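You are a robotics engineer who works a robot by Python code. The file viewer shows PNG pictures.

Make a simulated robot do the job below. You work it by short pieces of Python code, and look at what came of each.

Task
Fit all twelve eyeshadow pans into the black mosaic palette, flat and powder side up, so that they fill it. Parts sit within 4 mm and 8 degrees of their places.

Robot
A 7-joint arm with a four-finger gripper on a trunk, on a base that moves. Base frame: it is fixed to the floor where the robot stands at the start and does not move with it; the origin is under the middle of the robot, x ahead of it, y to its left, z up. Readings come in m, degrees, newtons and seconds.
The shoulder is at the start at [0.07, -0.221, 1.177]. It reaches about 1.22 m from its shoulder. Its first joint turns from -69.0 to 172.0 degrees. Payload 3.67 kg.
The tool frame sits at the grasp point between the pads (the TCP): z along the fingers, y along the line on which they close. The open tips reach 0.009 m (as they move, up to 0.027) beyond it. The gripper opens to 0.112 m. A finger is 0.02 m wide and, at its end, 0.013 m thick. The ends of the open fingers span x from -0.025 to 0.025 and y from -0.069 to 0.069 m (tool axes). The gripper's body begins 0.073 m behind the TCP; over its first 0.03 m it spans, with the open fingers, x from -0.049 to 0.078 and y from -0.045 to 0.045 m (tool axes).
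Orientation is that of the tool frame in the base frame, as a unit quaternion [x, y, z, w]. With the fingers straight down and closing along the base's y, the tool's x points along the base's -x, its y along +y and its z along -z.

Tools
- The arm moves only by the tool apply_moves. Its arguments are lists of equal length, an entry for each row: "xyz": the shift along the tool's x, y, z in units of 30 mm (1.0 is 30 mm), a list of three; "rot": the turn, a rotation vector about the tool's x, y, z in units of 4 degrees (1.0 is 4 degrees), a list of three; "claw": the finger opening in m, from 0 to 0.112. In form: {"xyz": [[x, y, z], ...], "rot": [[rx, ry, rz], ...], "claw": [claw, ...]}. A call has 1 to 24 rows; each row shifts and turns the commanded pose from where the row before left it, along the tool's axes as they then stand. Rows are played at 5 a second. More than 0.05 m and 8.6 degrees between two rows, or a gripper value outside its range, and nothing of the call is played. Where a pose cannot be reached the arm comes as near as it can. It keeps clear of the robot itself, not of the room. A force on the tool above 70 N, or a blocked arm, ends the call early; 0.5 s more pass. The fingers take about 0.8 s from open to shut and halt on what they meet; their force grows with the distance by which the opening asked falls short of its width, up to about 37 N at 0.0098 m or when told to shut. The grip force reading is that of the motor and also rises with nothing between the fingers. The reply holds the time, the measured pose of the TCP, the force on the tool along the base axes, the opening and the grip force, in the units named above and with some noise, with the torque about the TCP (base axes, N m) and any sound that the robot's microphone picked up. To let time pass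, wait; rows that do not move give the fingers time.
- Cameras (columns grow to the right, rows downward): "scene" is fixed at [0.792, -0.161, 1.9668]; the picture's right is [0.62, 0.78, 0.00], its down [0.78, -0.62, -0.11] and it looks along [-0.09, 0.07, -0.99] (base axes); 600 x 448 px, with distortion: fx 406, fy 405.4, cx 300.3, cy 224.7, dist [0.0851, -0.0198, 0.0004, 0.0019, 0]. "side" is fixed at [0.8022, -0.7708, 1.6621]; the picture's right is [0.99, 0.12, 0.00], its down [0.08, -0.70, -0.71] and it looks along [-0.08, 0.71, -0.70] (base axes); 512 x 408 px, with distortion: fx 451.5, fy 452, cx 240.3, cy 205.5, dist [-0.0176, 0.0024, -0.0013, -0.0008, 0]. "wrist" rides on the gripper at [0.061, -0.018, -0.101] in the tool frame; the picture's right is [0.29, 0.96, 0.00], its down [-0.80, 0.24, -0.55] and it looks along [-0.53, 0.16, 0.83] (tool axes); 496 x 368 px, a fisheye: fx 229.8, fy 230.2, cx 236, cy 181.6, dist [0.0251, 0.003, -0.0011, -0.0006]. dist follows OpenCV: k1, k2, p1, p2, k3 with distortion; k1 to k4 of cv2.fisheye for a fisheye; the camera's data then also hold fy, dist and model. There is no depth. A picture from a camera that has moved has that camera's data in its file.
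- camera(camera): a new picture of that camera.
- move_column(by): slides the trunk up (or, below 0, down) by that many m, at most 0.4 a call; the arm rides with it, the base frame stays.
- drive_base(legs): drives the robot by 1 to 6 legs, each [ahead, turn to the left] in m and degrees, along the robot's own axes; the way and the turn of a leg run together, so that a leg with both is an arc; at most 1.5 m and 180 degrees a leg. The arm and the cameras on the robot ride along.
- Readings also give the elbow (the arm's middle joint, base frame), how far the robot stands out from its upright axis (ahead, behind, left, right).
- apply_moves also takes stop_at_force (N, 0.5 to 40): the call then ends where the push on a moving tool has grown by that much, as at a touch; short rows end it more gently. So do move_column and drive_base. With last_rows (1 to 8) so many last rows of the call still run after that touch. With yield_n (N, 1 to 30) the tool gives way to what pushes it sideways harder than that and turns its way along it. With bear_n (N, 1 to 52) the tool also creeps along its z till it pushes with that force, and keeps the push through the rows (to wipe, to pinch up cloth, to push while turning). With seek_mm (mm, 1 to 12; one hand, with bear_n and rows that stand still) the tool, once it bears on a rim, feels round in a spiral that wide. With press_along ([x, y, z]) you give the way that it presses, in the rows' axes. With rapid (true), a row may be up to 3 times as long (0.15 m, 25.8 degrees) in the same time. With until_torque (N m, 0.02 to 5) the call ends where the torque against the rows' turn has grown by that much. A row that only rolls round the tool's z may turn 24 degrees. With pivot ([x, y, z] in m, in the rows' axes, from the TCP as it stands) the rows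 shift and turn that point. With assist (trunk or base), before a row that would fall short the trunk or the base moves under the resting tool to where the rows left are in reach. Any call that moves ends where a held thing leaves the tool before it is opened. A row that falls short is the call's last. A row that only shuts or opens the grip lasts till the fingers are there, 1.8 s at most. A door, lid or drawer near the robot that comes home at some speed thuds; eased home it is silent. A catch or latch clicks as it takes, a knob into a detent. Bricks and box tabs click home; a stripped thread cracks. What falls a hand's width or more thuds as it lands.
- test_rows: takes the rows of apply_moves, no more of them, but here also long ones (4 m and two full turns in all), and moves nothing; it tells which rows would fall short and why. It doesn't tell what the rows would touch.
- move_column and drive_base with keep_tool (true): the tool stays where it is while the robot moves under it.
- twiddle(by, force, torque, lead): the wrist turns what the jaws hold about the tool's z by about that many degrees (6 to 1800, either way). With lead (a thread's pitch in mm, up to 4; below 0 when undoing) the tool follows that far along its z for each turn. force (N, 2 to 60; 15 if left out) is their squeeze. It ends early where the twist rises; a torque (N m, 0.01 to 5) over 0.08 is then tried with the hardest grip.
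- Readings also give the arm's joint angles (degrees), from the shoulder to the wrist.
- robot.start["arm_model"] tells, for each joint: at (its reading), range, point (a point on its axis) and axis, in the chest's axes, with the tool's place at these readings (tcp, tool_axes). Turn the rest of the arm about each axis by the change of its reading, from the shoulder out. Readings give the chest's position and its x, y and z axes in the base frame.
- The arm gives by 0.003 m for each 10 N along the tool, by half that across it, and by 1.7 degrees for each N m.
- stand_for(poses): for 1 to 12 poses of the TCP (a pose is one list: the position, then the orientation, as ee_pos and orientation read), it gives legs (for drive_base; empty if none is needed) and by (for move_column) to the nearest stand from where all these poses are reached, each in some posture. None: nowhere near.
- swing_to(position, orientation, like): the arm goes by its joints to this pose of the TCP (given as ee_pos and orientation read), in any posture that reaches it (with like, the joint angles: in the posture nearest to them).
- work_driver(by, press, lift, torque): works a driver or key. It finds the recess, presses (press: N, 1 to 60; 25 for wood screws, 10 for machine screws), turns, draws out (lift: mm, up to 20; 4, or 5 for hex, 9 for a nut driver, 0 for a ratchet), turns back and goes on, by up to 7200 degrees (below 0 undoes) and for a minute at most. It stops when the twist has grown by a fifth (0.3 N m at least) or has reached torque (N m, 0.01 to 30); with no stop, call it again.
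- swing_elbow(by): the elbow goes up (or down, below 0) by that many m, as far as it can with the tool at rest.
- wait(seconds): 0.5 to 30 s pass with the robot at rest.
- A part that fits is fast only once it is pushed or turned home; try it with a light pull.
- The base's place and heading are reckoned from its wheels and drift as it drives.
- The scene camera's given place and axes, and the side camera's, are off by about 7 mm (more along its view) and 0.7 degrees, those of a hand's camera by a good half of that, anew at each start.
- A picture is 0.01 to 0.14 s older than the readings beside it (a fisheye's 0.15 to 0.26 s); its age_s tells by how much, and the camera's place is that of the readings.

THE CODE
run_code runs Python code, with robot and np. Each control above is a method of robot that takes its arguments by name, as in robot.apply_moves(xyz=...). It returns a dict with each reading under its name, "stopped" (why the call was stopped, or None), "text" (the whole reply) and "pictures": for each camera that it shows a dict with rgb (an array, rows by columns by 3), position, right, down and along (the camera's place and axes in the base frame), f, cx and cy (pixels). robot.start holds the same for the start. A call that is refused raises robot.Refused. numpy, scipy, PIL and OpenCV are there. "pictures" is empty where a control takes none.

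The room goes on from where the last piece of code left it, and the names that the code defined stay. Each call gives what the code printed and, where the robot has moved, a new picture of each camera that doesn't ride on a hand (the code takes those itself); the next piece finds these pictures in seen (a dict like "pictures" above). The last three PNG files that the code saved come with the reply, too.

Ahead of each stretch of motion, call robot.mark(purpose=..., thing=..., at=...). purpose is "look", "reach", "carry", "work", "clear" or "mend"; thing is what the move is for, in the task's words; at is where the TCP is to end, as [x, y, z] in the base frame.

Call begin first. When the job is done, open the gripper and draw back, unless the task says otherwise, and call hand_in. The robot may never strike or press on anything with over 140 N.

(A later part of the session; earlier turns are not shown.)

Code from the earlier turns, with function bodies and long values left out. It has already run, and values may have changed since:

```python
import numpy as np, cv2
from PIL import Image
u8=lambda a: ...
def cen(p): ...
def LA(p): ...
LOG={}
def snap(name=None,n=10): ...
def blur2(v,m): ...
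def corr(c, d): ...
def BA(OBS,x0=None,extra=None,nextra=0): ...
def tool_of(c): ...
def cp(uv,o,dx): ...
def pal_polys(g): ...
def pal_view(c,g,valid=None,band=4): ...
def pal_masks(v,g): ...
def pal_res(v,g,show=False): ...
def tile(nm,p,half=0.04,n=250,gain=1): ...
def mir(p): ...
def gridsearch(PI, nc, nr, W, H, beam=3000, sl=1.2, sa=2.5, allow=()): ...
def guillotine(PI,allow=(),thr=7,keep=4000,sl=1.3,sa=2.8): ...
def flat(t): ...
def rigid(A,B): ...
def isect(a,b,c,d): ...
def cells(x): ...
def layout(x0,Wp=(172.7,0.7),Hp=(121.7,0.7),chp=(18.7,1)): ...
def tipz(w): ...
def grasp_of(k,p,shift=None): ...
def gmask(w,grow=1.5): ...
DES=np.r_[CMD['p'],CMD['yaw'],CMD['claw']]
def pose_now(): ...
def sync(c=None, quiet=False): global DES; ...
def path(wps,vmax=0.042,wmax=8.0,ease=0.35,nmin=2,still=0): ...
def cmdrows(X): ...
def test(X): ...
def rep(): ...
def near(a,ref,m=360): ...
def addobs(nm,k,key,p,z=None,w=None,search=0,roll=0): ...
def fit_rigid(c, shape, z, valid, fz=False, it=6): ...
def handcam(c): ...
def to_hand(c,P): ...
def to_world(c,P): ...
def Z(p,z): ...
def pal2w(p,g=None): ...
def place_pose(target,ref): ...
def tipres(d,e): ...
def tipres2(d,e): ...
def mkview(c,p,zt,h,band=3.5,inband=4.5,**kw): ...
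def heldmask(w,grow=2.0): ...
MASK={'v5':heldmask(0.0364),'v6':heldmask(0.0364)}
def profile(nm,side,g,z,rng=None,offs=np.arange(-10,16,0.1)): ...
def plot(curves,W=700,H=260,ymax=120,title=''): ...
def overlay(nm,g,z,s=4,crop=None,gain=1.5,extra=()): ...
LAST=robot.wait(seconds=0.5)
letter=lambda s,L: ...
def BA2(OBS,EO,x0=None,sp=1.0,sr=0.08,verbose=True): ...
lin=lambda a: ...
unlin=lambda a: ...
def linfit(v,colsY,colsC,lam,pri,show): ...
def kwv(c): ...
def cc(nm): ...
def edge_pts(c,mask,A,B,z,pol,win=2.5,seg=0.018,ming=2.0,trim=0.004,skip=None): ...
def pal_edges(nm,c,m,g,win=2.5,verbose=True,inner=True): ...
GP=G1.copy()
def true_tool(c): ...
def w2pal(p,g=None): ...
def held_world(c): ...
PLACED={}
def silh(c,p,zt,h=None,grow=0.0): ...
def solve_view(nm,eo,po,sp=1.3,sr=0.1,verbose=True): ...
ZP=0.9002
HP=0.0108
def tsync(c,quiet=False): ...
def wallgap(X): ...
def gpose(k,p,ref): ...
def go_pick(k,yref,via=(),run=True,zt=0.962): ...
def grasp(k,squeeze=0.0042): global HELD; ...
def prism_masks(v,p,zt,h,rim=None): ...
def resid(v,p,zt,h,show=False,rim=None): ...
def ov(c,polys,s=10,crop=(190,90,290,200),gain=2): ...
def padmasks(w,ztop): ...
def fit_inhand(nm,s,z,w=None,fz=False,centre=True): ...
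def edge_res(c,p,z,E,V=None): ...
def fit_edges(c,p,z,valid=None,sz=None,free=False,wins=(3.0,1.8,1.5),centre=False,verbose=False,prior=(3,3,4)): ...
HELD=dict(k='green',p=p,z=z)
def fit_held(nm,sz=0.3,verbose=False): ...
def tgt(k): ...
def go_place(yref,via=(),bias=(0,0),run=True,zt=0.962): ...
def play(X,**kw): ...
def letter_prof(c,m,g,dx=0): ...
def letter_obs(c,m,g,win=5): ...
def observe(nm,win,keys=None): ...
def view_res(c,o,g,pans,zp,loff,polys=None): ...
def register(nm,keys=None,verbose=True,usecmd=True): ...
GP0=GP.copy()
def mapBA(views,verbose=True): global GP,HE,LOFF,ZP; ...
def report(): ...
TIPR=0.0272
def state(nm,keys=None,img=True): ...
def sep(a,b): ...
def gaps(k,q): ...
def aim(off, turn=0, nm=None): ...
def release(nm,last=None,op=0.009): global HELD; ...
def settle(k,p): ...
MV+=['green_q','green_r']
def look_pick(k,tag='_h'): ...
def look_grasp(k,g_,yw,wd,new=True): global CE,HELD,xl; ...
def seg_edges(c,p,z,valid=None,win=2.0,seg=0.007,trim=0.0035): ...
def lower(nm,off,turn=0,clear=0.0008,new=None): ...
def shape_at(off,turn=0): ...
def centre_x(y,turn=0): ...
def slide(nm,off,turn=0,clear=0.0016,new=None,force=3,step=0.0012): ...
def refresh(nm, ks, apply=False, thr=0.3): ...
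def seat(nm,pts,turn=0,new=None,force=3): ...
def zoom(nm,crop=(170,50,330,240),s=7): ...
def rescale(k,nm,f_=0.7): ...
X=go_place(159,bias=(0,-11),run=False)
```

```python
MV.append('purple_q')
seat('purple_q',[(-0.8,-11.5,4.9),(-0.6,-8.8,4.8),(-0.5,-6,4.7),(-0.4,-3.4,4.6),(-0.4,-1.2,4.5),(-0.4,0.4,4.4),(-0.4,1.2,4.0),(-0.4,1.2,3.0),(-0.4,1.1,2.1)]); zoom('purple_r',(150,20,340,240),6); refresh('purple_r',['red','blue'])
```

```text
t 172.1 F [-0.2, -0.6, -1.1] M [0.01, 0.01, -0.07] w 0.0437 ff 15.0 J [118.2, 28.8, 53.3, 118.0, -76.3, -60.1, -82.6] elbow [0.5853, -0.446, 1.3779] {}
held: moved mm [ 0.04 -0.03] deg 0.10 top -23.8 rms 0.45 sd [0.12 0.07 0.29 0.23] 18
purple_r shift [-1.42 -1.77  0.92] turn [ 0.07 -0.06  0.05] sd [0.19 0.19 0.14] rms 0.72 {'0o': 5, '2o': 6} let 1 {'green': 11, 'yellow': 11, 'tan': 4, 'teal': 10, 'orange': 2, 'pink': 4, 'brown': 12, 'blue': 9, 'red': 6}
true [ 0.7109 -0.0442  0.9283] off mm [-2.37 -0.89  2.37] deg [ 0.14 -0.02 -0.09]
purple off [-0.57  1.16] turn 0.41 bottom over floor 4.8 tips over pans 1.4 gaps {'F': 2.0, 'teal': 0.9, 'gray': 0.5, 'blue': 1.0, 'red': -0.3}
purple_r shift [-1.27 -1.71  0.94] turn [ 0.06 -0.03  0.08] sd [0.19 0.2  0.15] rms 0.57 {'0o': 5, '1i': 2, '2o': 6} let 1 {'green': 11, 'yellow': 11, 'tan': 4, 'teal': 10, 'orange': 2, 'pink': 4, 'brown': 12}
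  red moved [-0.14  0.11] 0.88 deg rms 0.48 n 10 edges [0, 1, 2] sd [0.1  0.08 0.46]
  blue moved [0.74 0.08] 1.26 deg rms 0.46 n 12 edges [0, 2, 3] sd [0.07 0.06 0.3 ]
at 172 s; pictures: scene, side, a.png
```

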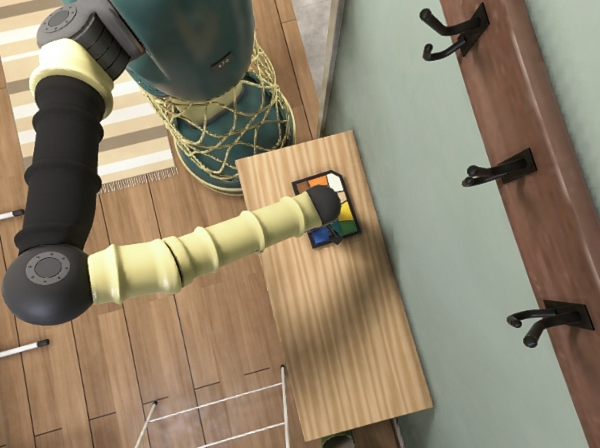

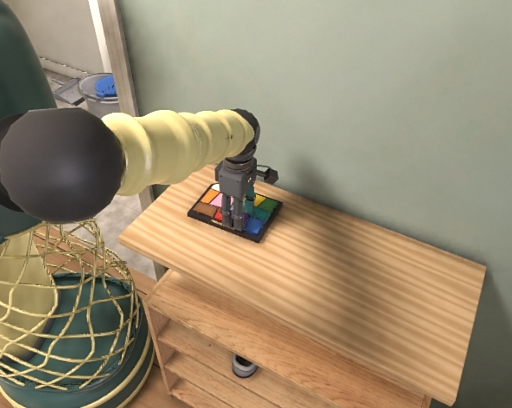

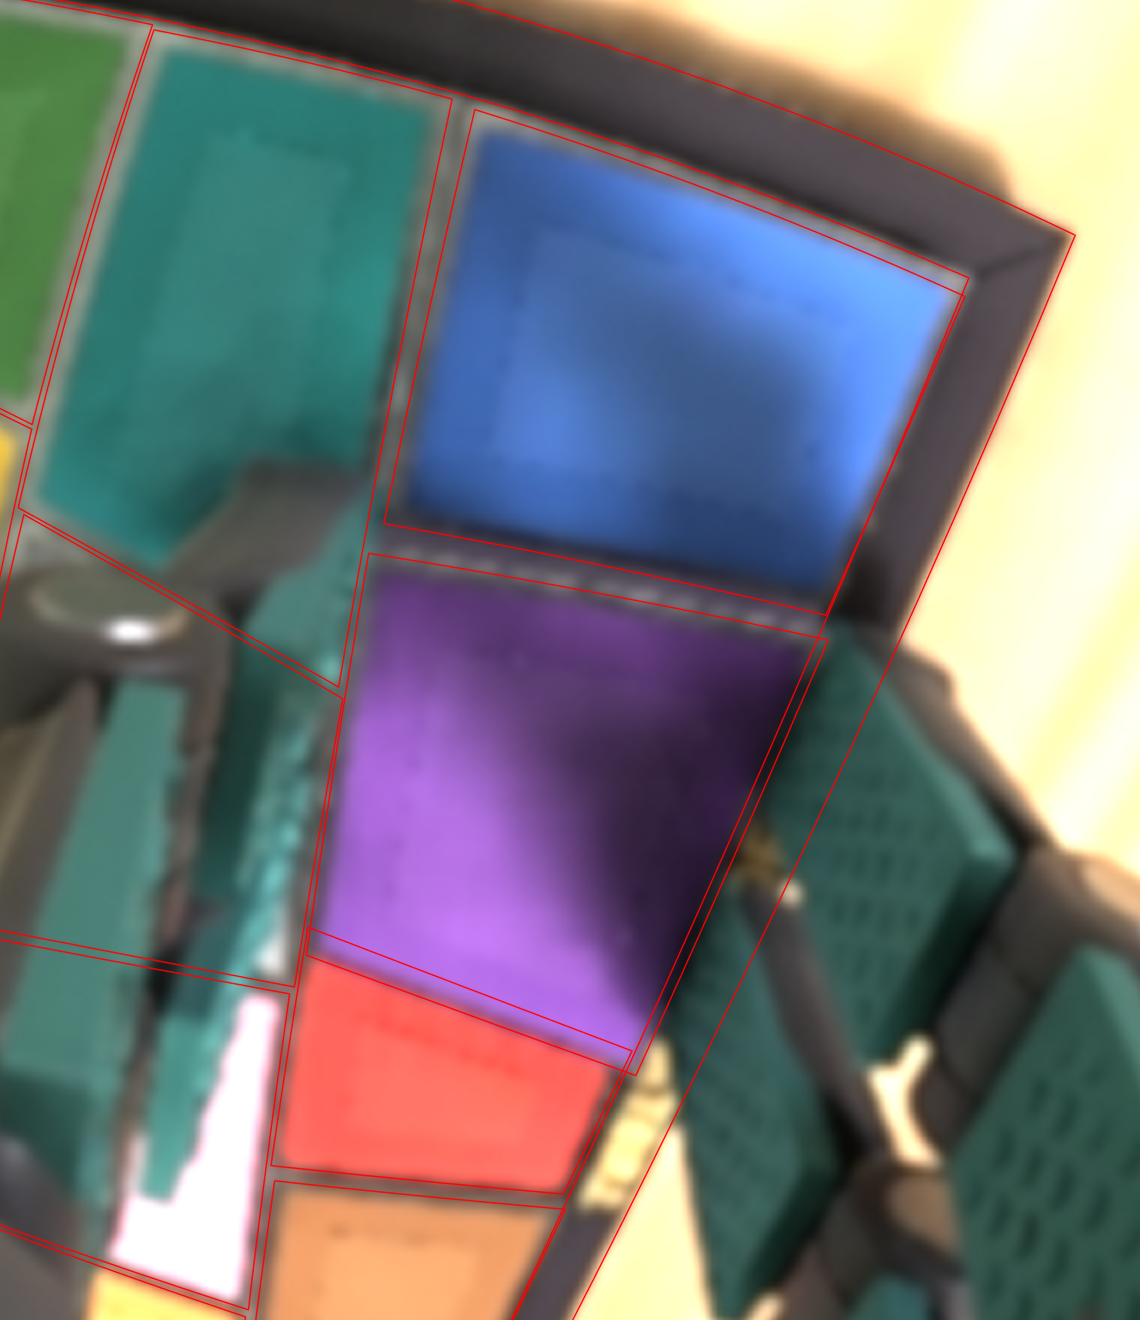

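```python
refresh('purple_r',['red','blue'],apply=True,thr=0.1)
release('purple_r'); refresh('purple_s',['red','blue','purple'],apply=True,thr=0.2); report(); zoom('purple_s',(150,20,340,240),6)
```

```text
purple_r shift [-1.28 -1.71  0.93] turn [ 0.06 -0.03  0.08] sd [0.19 0.2  0.15] rms 0.57 {'0o': 5, '1i': 2, '2o': 6} let 1 {'green': 11, 'yellow': 11, 'tan': 4, 'teal': 10, 'orange': 2, 'pink': 4, 'brown': 12}
  red moved [-0.15  0.11] 0.88 deg rms 0.48 n 10 edges [0, 1, 2] sd [0.1  0.08 0.46]
  blue moved [0.73 0.08] 1.26 deg rms 0.45 n 12 edges [0, 2, 3] sd [0.07 0.06 0.3 ]
t 173.2 F [-0.5, 0.4, 0.3] M [-0.02, 0.02, -0.02] w 0.0529 ff 0.0 J [118.2, 28.8, 53.3, 118.0, -76.3, -60.1, -82.7] elbow [0.5869, -0.4462, 1.3766] {}
purple_s shift [ 0.39 -1.47  0.99] turn [ 0.11 -0.05  0.06] sd [0.17 0.18 0.14] rms 0.70 {'0o': 5, '2o': 6} let 0 {'green': 11, 'yellow': 10, 'tan': 3, 'teal': 10, 'gray': 3, 'orange': 2, 'pink': 6, 'brown': 12, 'blue': 12, 'red': 9}
purple top height off seat -0.3 (sd 0.3) rms 0.46 20
  moved on release [ 1.04 -0.15] -0.93 deg rms 0.50
map rms 0.46 [700.31   0.19 -20.72 173.42 121.3   18.26   8.24 894.31 899.67  -0.68   0.09  -0.06  -0.18] sd [0.18 0.15 0.14 0.05 0.19 0.18]
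  white   off [0.27 0.27] turn 0.1;  green   off [0.16 0.16] turn 0.0;  yellow  off [ 0.82 -0.08] turn 0.7;  tan     off [0.58 0.19] turn 0.0;  teal    off [-0.03  1.06] turn 0.1;  gray    off [0.35 0.52] turn -0.3;  orange  off [0.83 0.82] turn -0.5;  pink    off [0.43 1.  ] turn 0.3;  brown   off [-0.25  0.79] turn -0.1;  blue    off [0.2 0.8] turn -0.1;  red     off [0.48 1.67] turn 0.6;  purple  off [0.52 1.08] turn -0.5;
{'F': 1.7, 'teal': 1.5, 'gray': 0.9, 'blue': 0.9, 'red': 1.0}
true [ 0.7114 -0.045   0.9276] off mm [-1.91 -1.71  1.7 ] deg [ 0.05  0.   -0.1 ]
purple_s shift [ 0.45 -1.34  1.04] turn [ 0.07 -0.03  0.04] sd [0.19 0.19 0.15] rms 0.58 {'0o': 5, '1i': 2, '2o': 6} let 0 {'green': 11, 'yellow': 10, 'tan': 3, 'teal': 10, 'gray': 3, 'orange': 2, 'pink': 6, 'brown': 12}
  red moved [-0.11 -0.05] 0.27 deg rms 1.09 n 14 edges [0, 1, 2, 3] sd [0.12 0.08 0.48]
  blue moved [0.01 0.01] -0.12 deg rms 0.54 n 17 edges [0, 1, 2, 3] sd [0.05 0.06 0.26]
  purple moved [0.01 0.  ] 0.04 deg rms 0.48 n 20 edges [0, 1, 2, 3] sd [0.07 0.06 0.25]
  white   off [0.27 0.27] turn 0.1;  green   off [0.16 0.16] turn 0.0;  yellow  off [ 0.82 -0.08] turn 0.7;  tan     off [0.58 0.19] turn 0.0;  teal    off [-0.03  1.06] turn 0.1;  gray    off [0.35 0.52] turn -0.3;  orange  off [0.83 0.82] turn -0.5;  pink    off [0.43 1.  ] turn 0.3;  brown   off [-0.25  0.79] turn -0.1;  blue    off [0.2 0.8] turn -0.1;  red     off [0.48 1.67] turn 0.6;  purple  off [0.52 1.08] turn -0.5;
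at 173 s; pictures: scene, side, a.png
```

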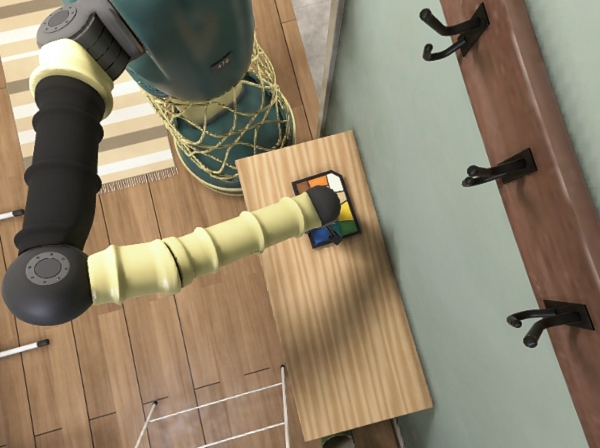

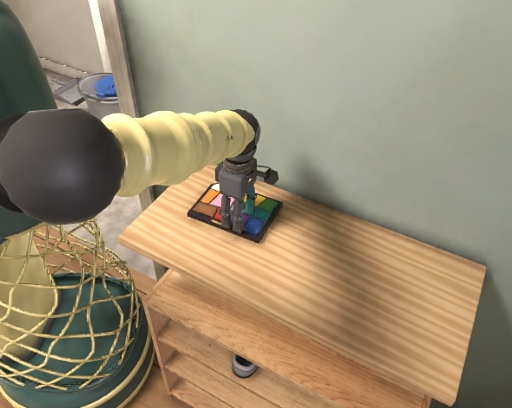

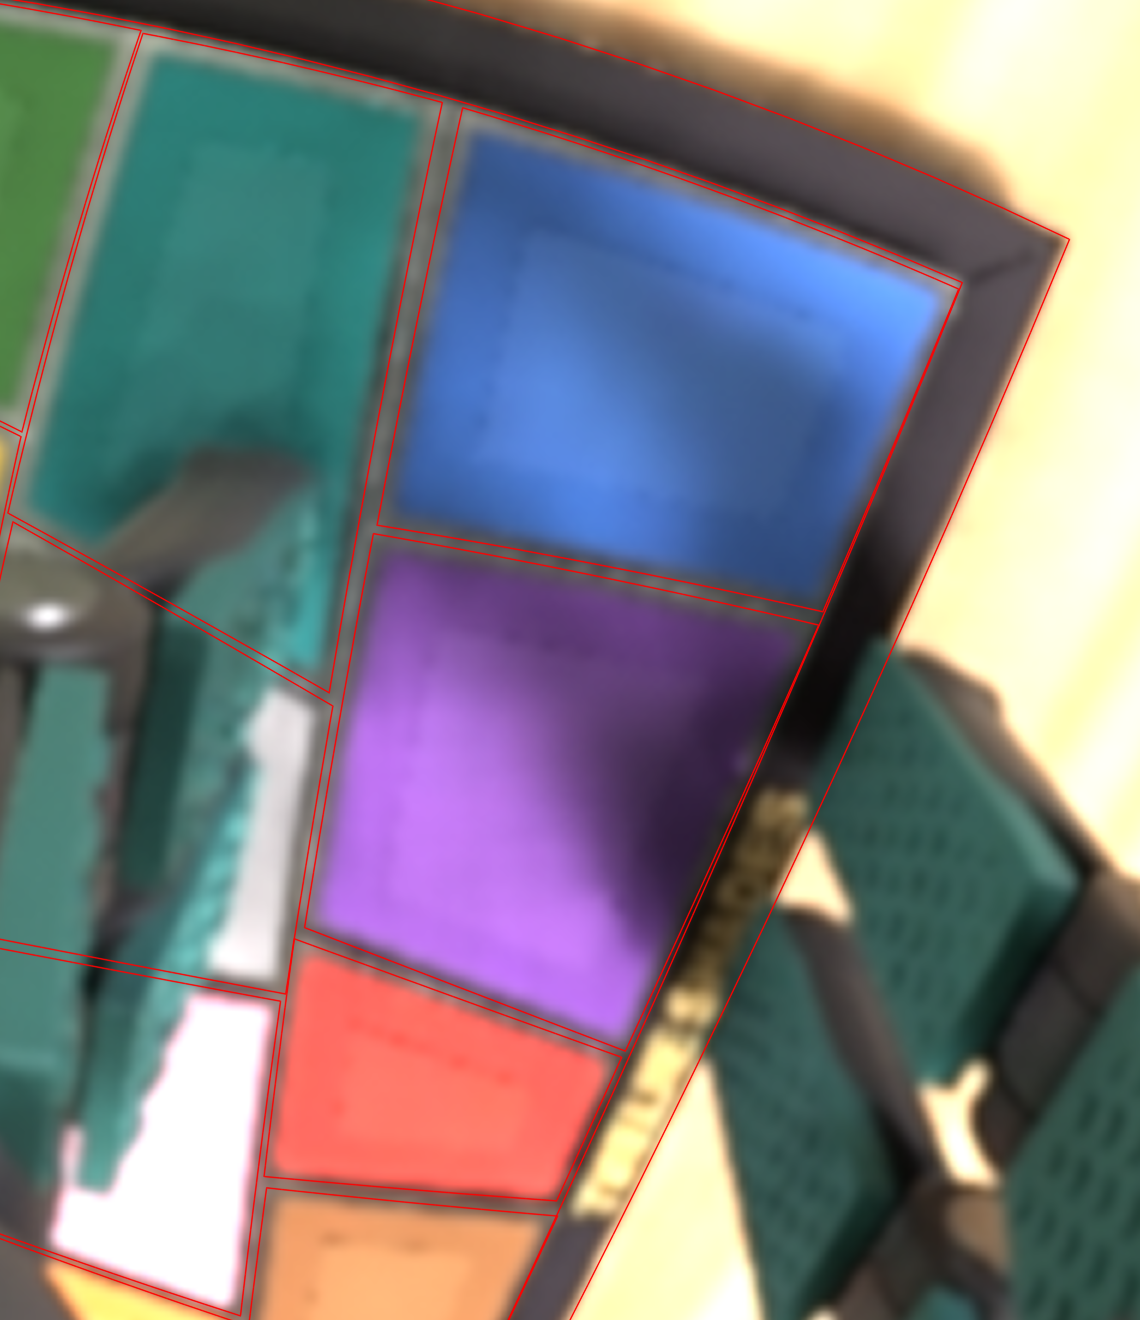

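```python
p0=DES.copy(); e_=np.array([0.615,-0.075,1.03])
X=path([[p0[0]-0.001,p0[1],p0[2]+0.016,p0[3],p0[4]],[*(p0[:2]*0.6+e_[:2]*0.4),0.995,p0[3],0.08],[*e_,p0[3],0.10]],still=2); print(len(X),wallgap(X).min(),test(X))
robot.mark(purpose='clear',thing='mosaic palette',at=list(e_)); play(X); rep()
nm='final'; snap(nm,24); Image.fromarray(cv2.resize(u8(LOG[nm]['rgb']),None,fx=3,fy=3,interpolation=cv2.INTER_CUBIC)).save('b.png')
```

```text
7 0.11256614533446907 every row is in reach
t 174.8 F [0.1, -0.1, 0.2] M [0.01, 0.02, -0.01] w 0.1006 ff 0.0 J [129.8, 36.0, 56.5, 131.1, -69.7, -64.7, -79.0] elbow [0.5118, -0.5003, 1.4412] {}
at 175 s; pictures: scene, side, b.png
```

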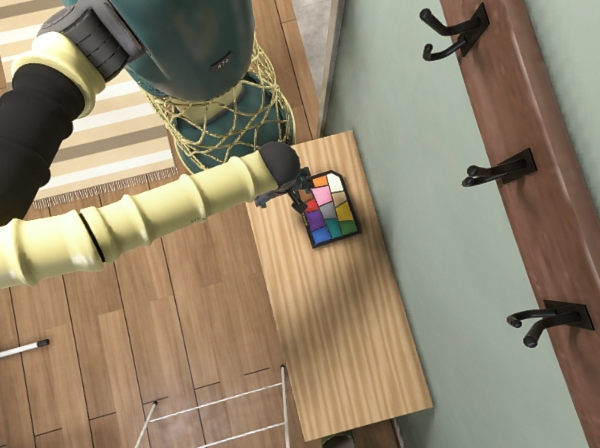

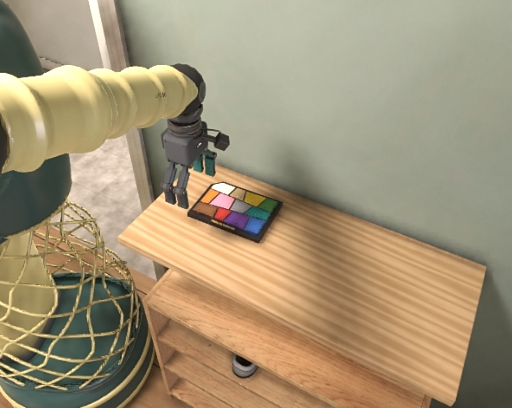

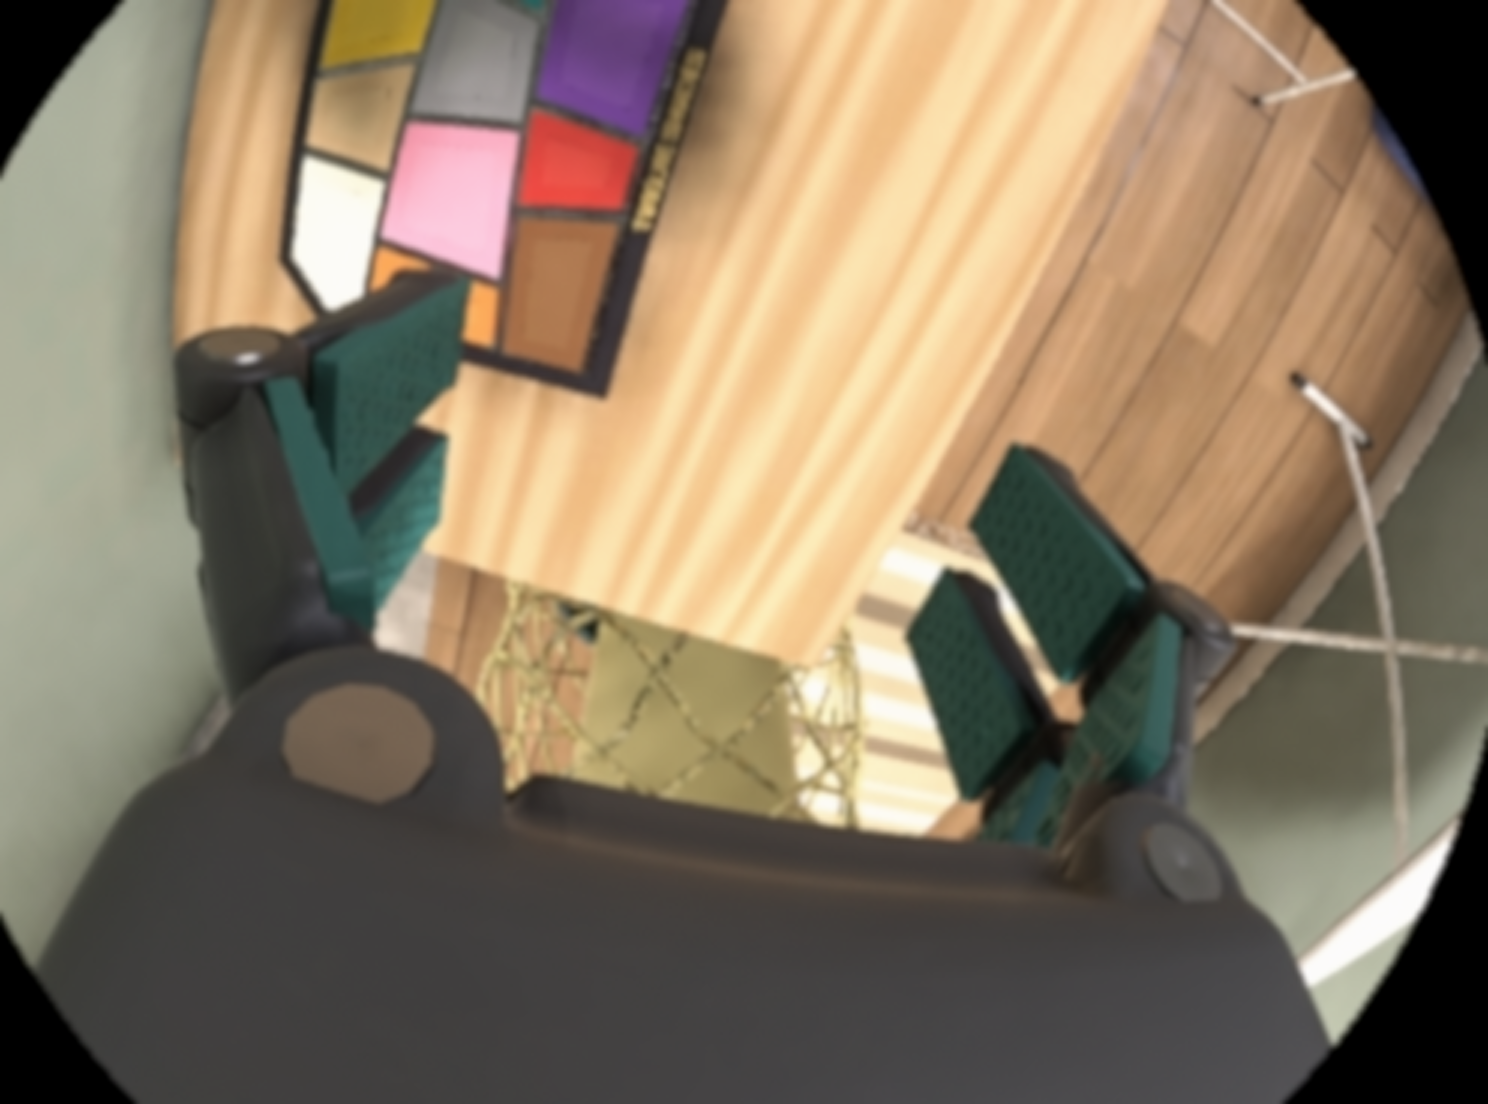

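```python
nm='final'
m=np.zeros((368,496),bool); m[:88,60:260]=True; m[88:140,160:260]=True; MASK[nm]=m
register(nm); c=cc(nm)
for k in ['brown','red','pink','tan','white']:
    q,z_,E,e,sd=fit_edges(c,PLACED[k],ZP,m,wins=(2.5,1.8,1.5),prior=(1,1,1.5)); R_,t_=rigid(tgt(k),w2pal(q)); print(k,'off',(cen(w2pal(q))-cen(tgt(k))).round(1),'turn %.1f'%np.degrees(np.arctan2(R_[1,0],R_[0,0])),'rms %.2f'%e,len(E))
Image.fromarray(overlay(nm,GP,GP[7]*1e-3,7,(80,0,260,140),extra=[(p,ZP) for p in PLACED.values()])).save('a.png')
s1=np.mean([robot.camera(camera='side')['pictures']['side']['rgb'].astype(float) for i in range(10)],0)
Image.fromarray(cv2.resize(u8(s1[170:250,178:292]),None,fx=10,fy=10,interpolation=cv2.INTER_CUBIC)).save('b.png')
s2=np.mean([robot.camera(camera='scene')['pictures']['scene']['rgb'].astype(float) for i in range(10)],0)
Image.fromarray(cv2.resize(u8(s2[160:255,280:370]),None,fx=9,fy=9,interpolation=cv2.INTER_CUBIC)).save('c.png')
print('palette now',GP[:3].round(1),'first map',np.array(GP0[:3]).round(1))
```

```text
final shift [-0.21  0.75  0.3 ] turn [ 0.03 -0.05 -0.03] sd [0.38 0.35 0.31] rms 0.50 {'2o': 5, '4o': 2} let 0 {'white': 9, 'yellow': 8, 'tan': 11, 'gray': 12, 'orange': 4, 'pink': 14, 'brown': 14, 'red': 9, 'purple': 10}
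brown off [-0.2  0.7] turn -0.1 rms 0.25 20
red off [0.4 1.6] turn 0.4 rms 0.71 14
pink off [0.4 1. ] turn -0.2 rms 0.46 21
tan off [ 0.6 -0.1] turn -0.2 rms 0.66 14
white off [0.5 0.1] turn -0.2 rms 0.28 12
palette now [700.3   0.2 -20.7] first map [700.7   0.7 -20.8]
at 175 s; pictures: a.png, b.png, c.png
```

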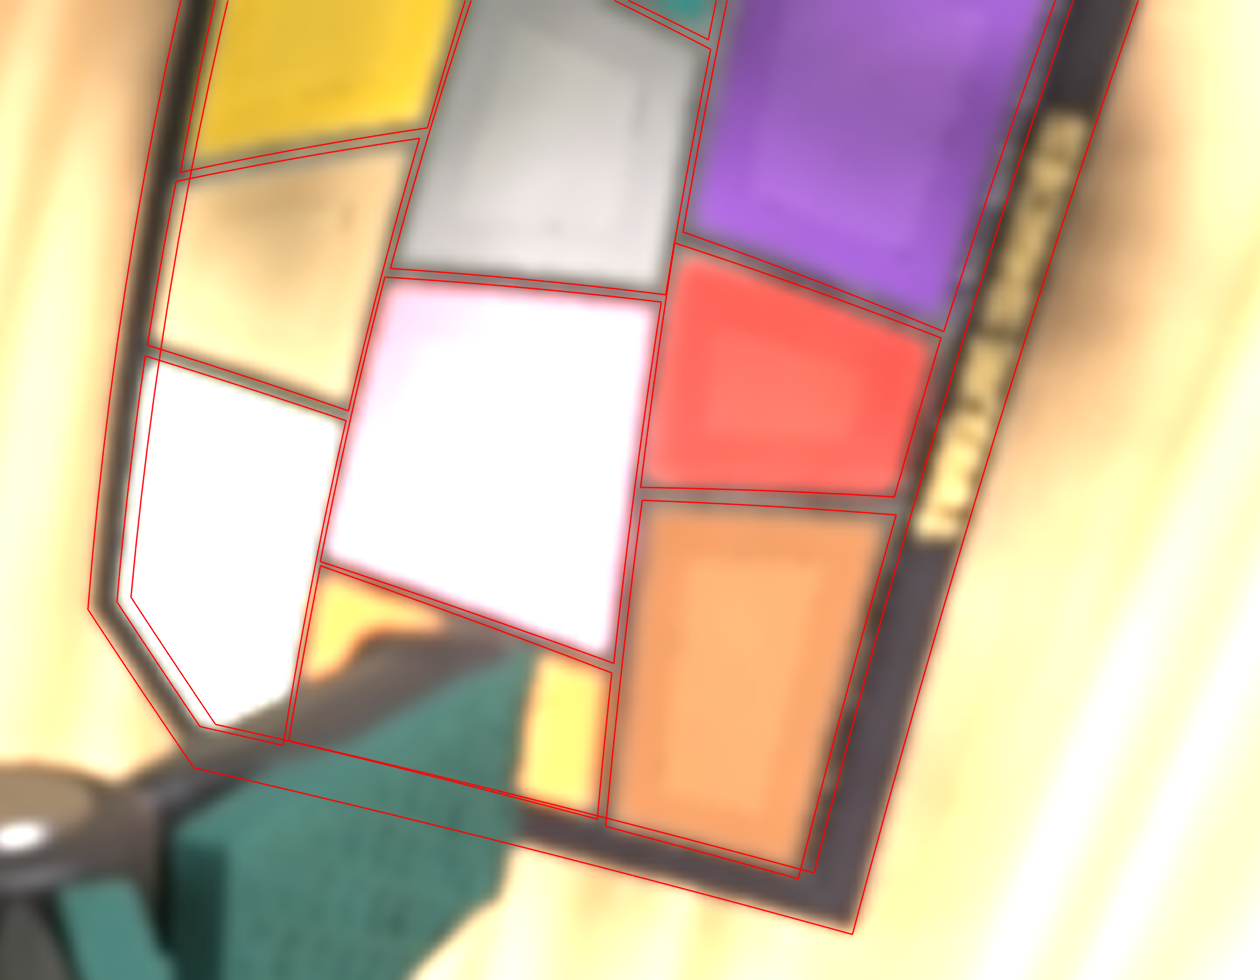

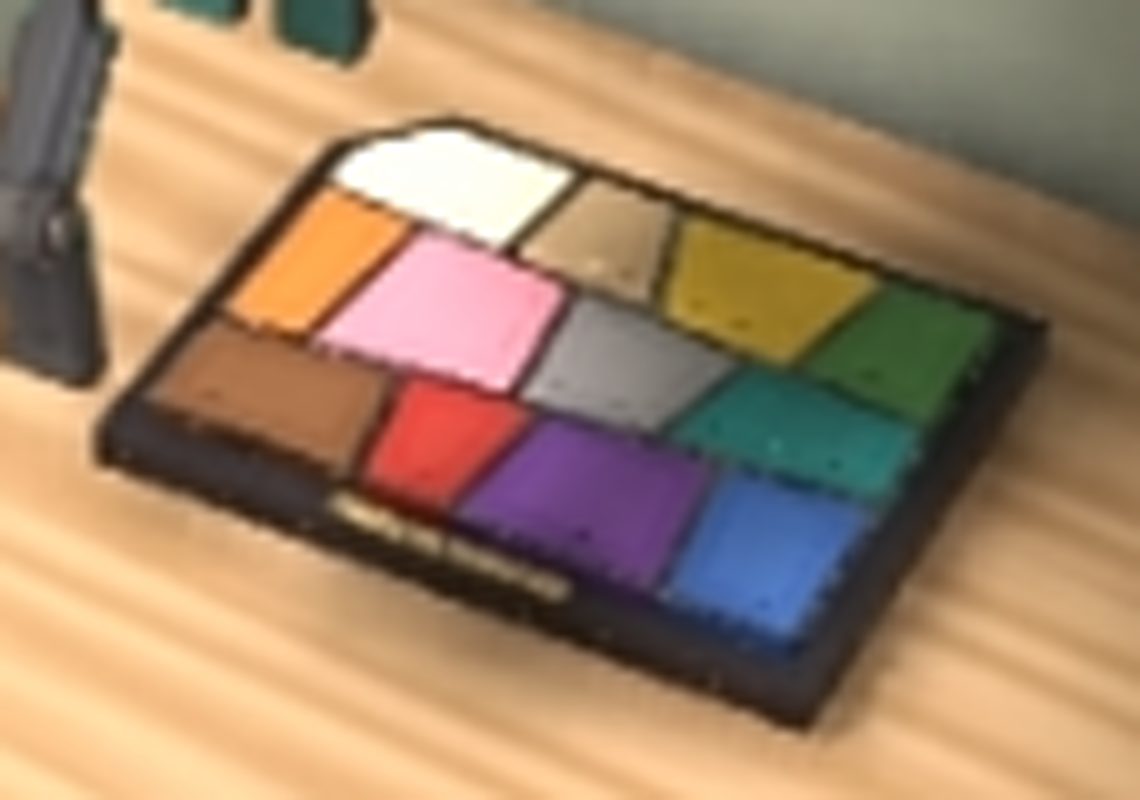

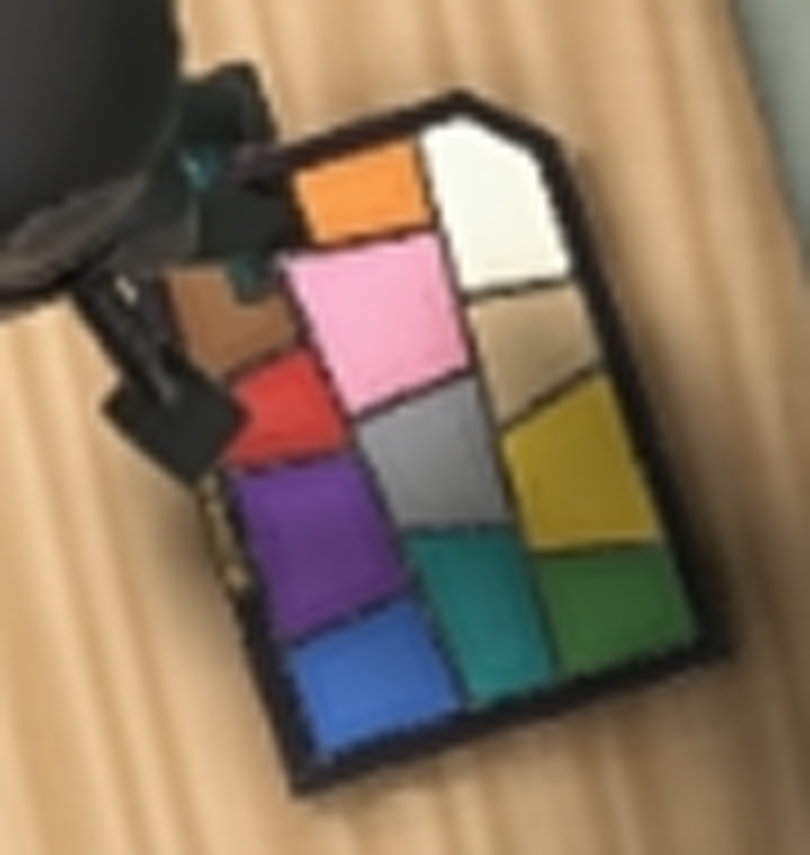

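Request:
hand_in()

```text
Handed in.
```

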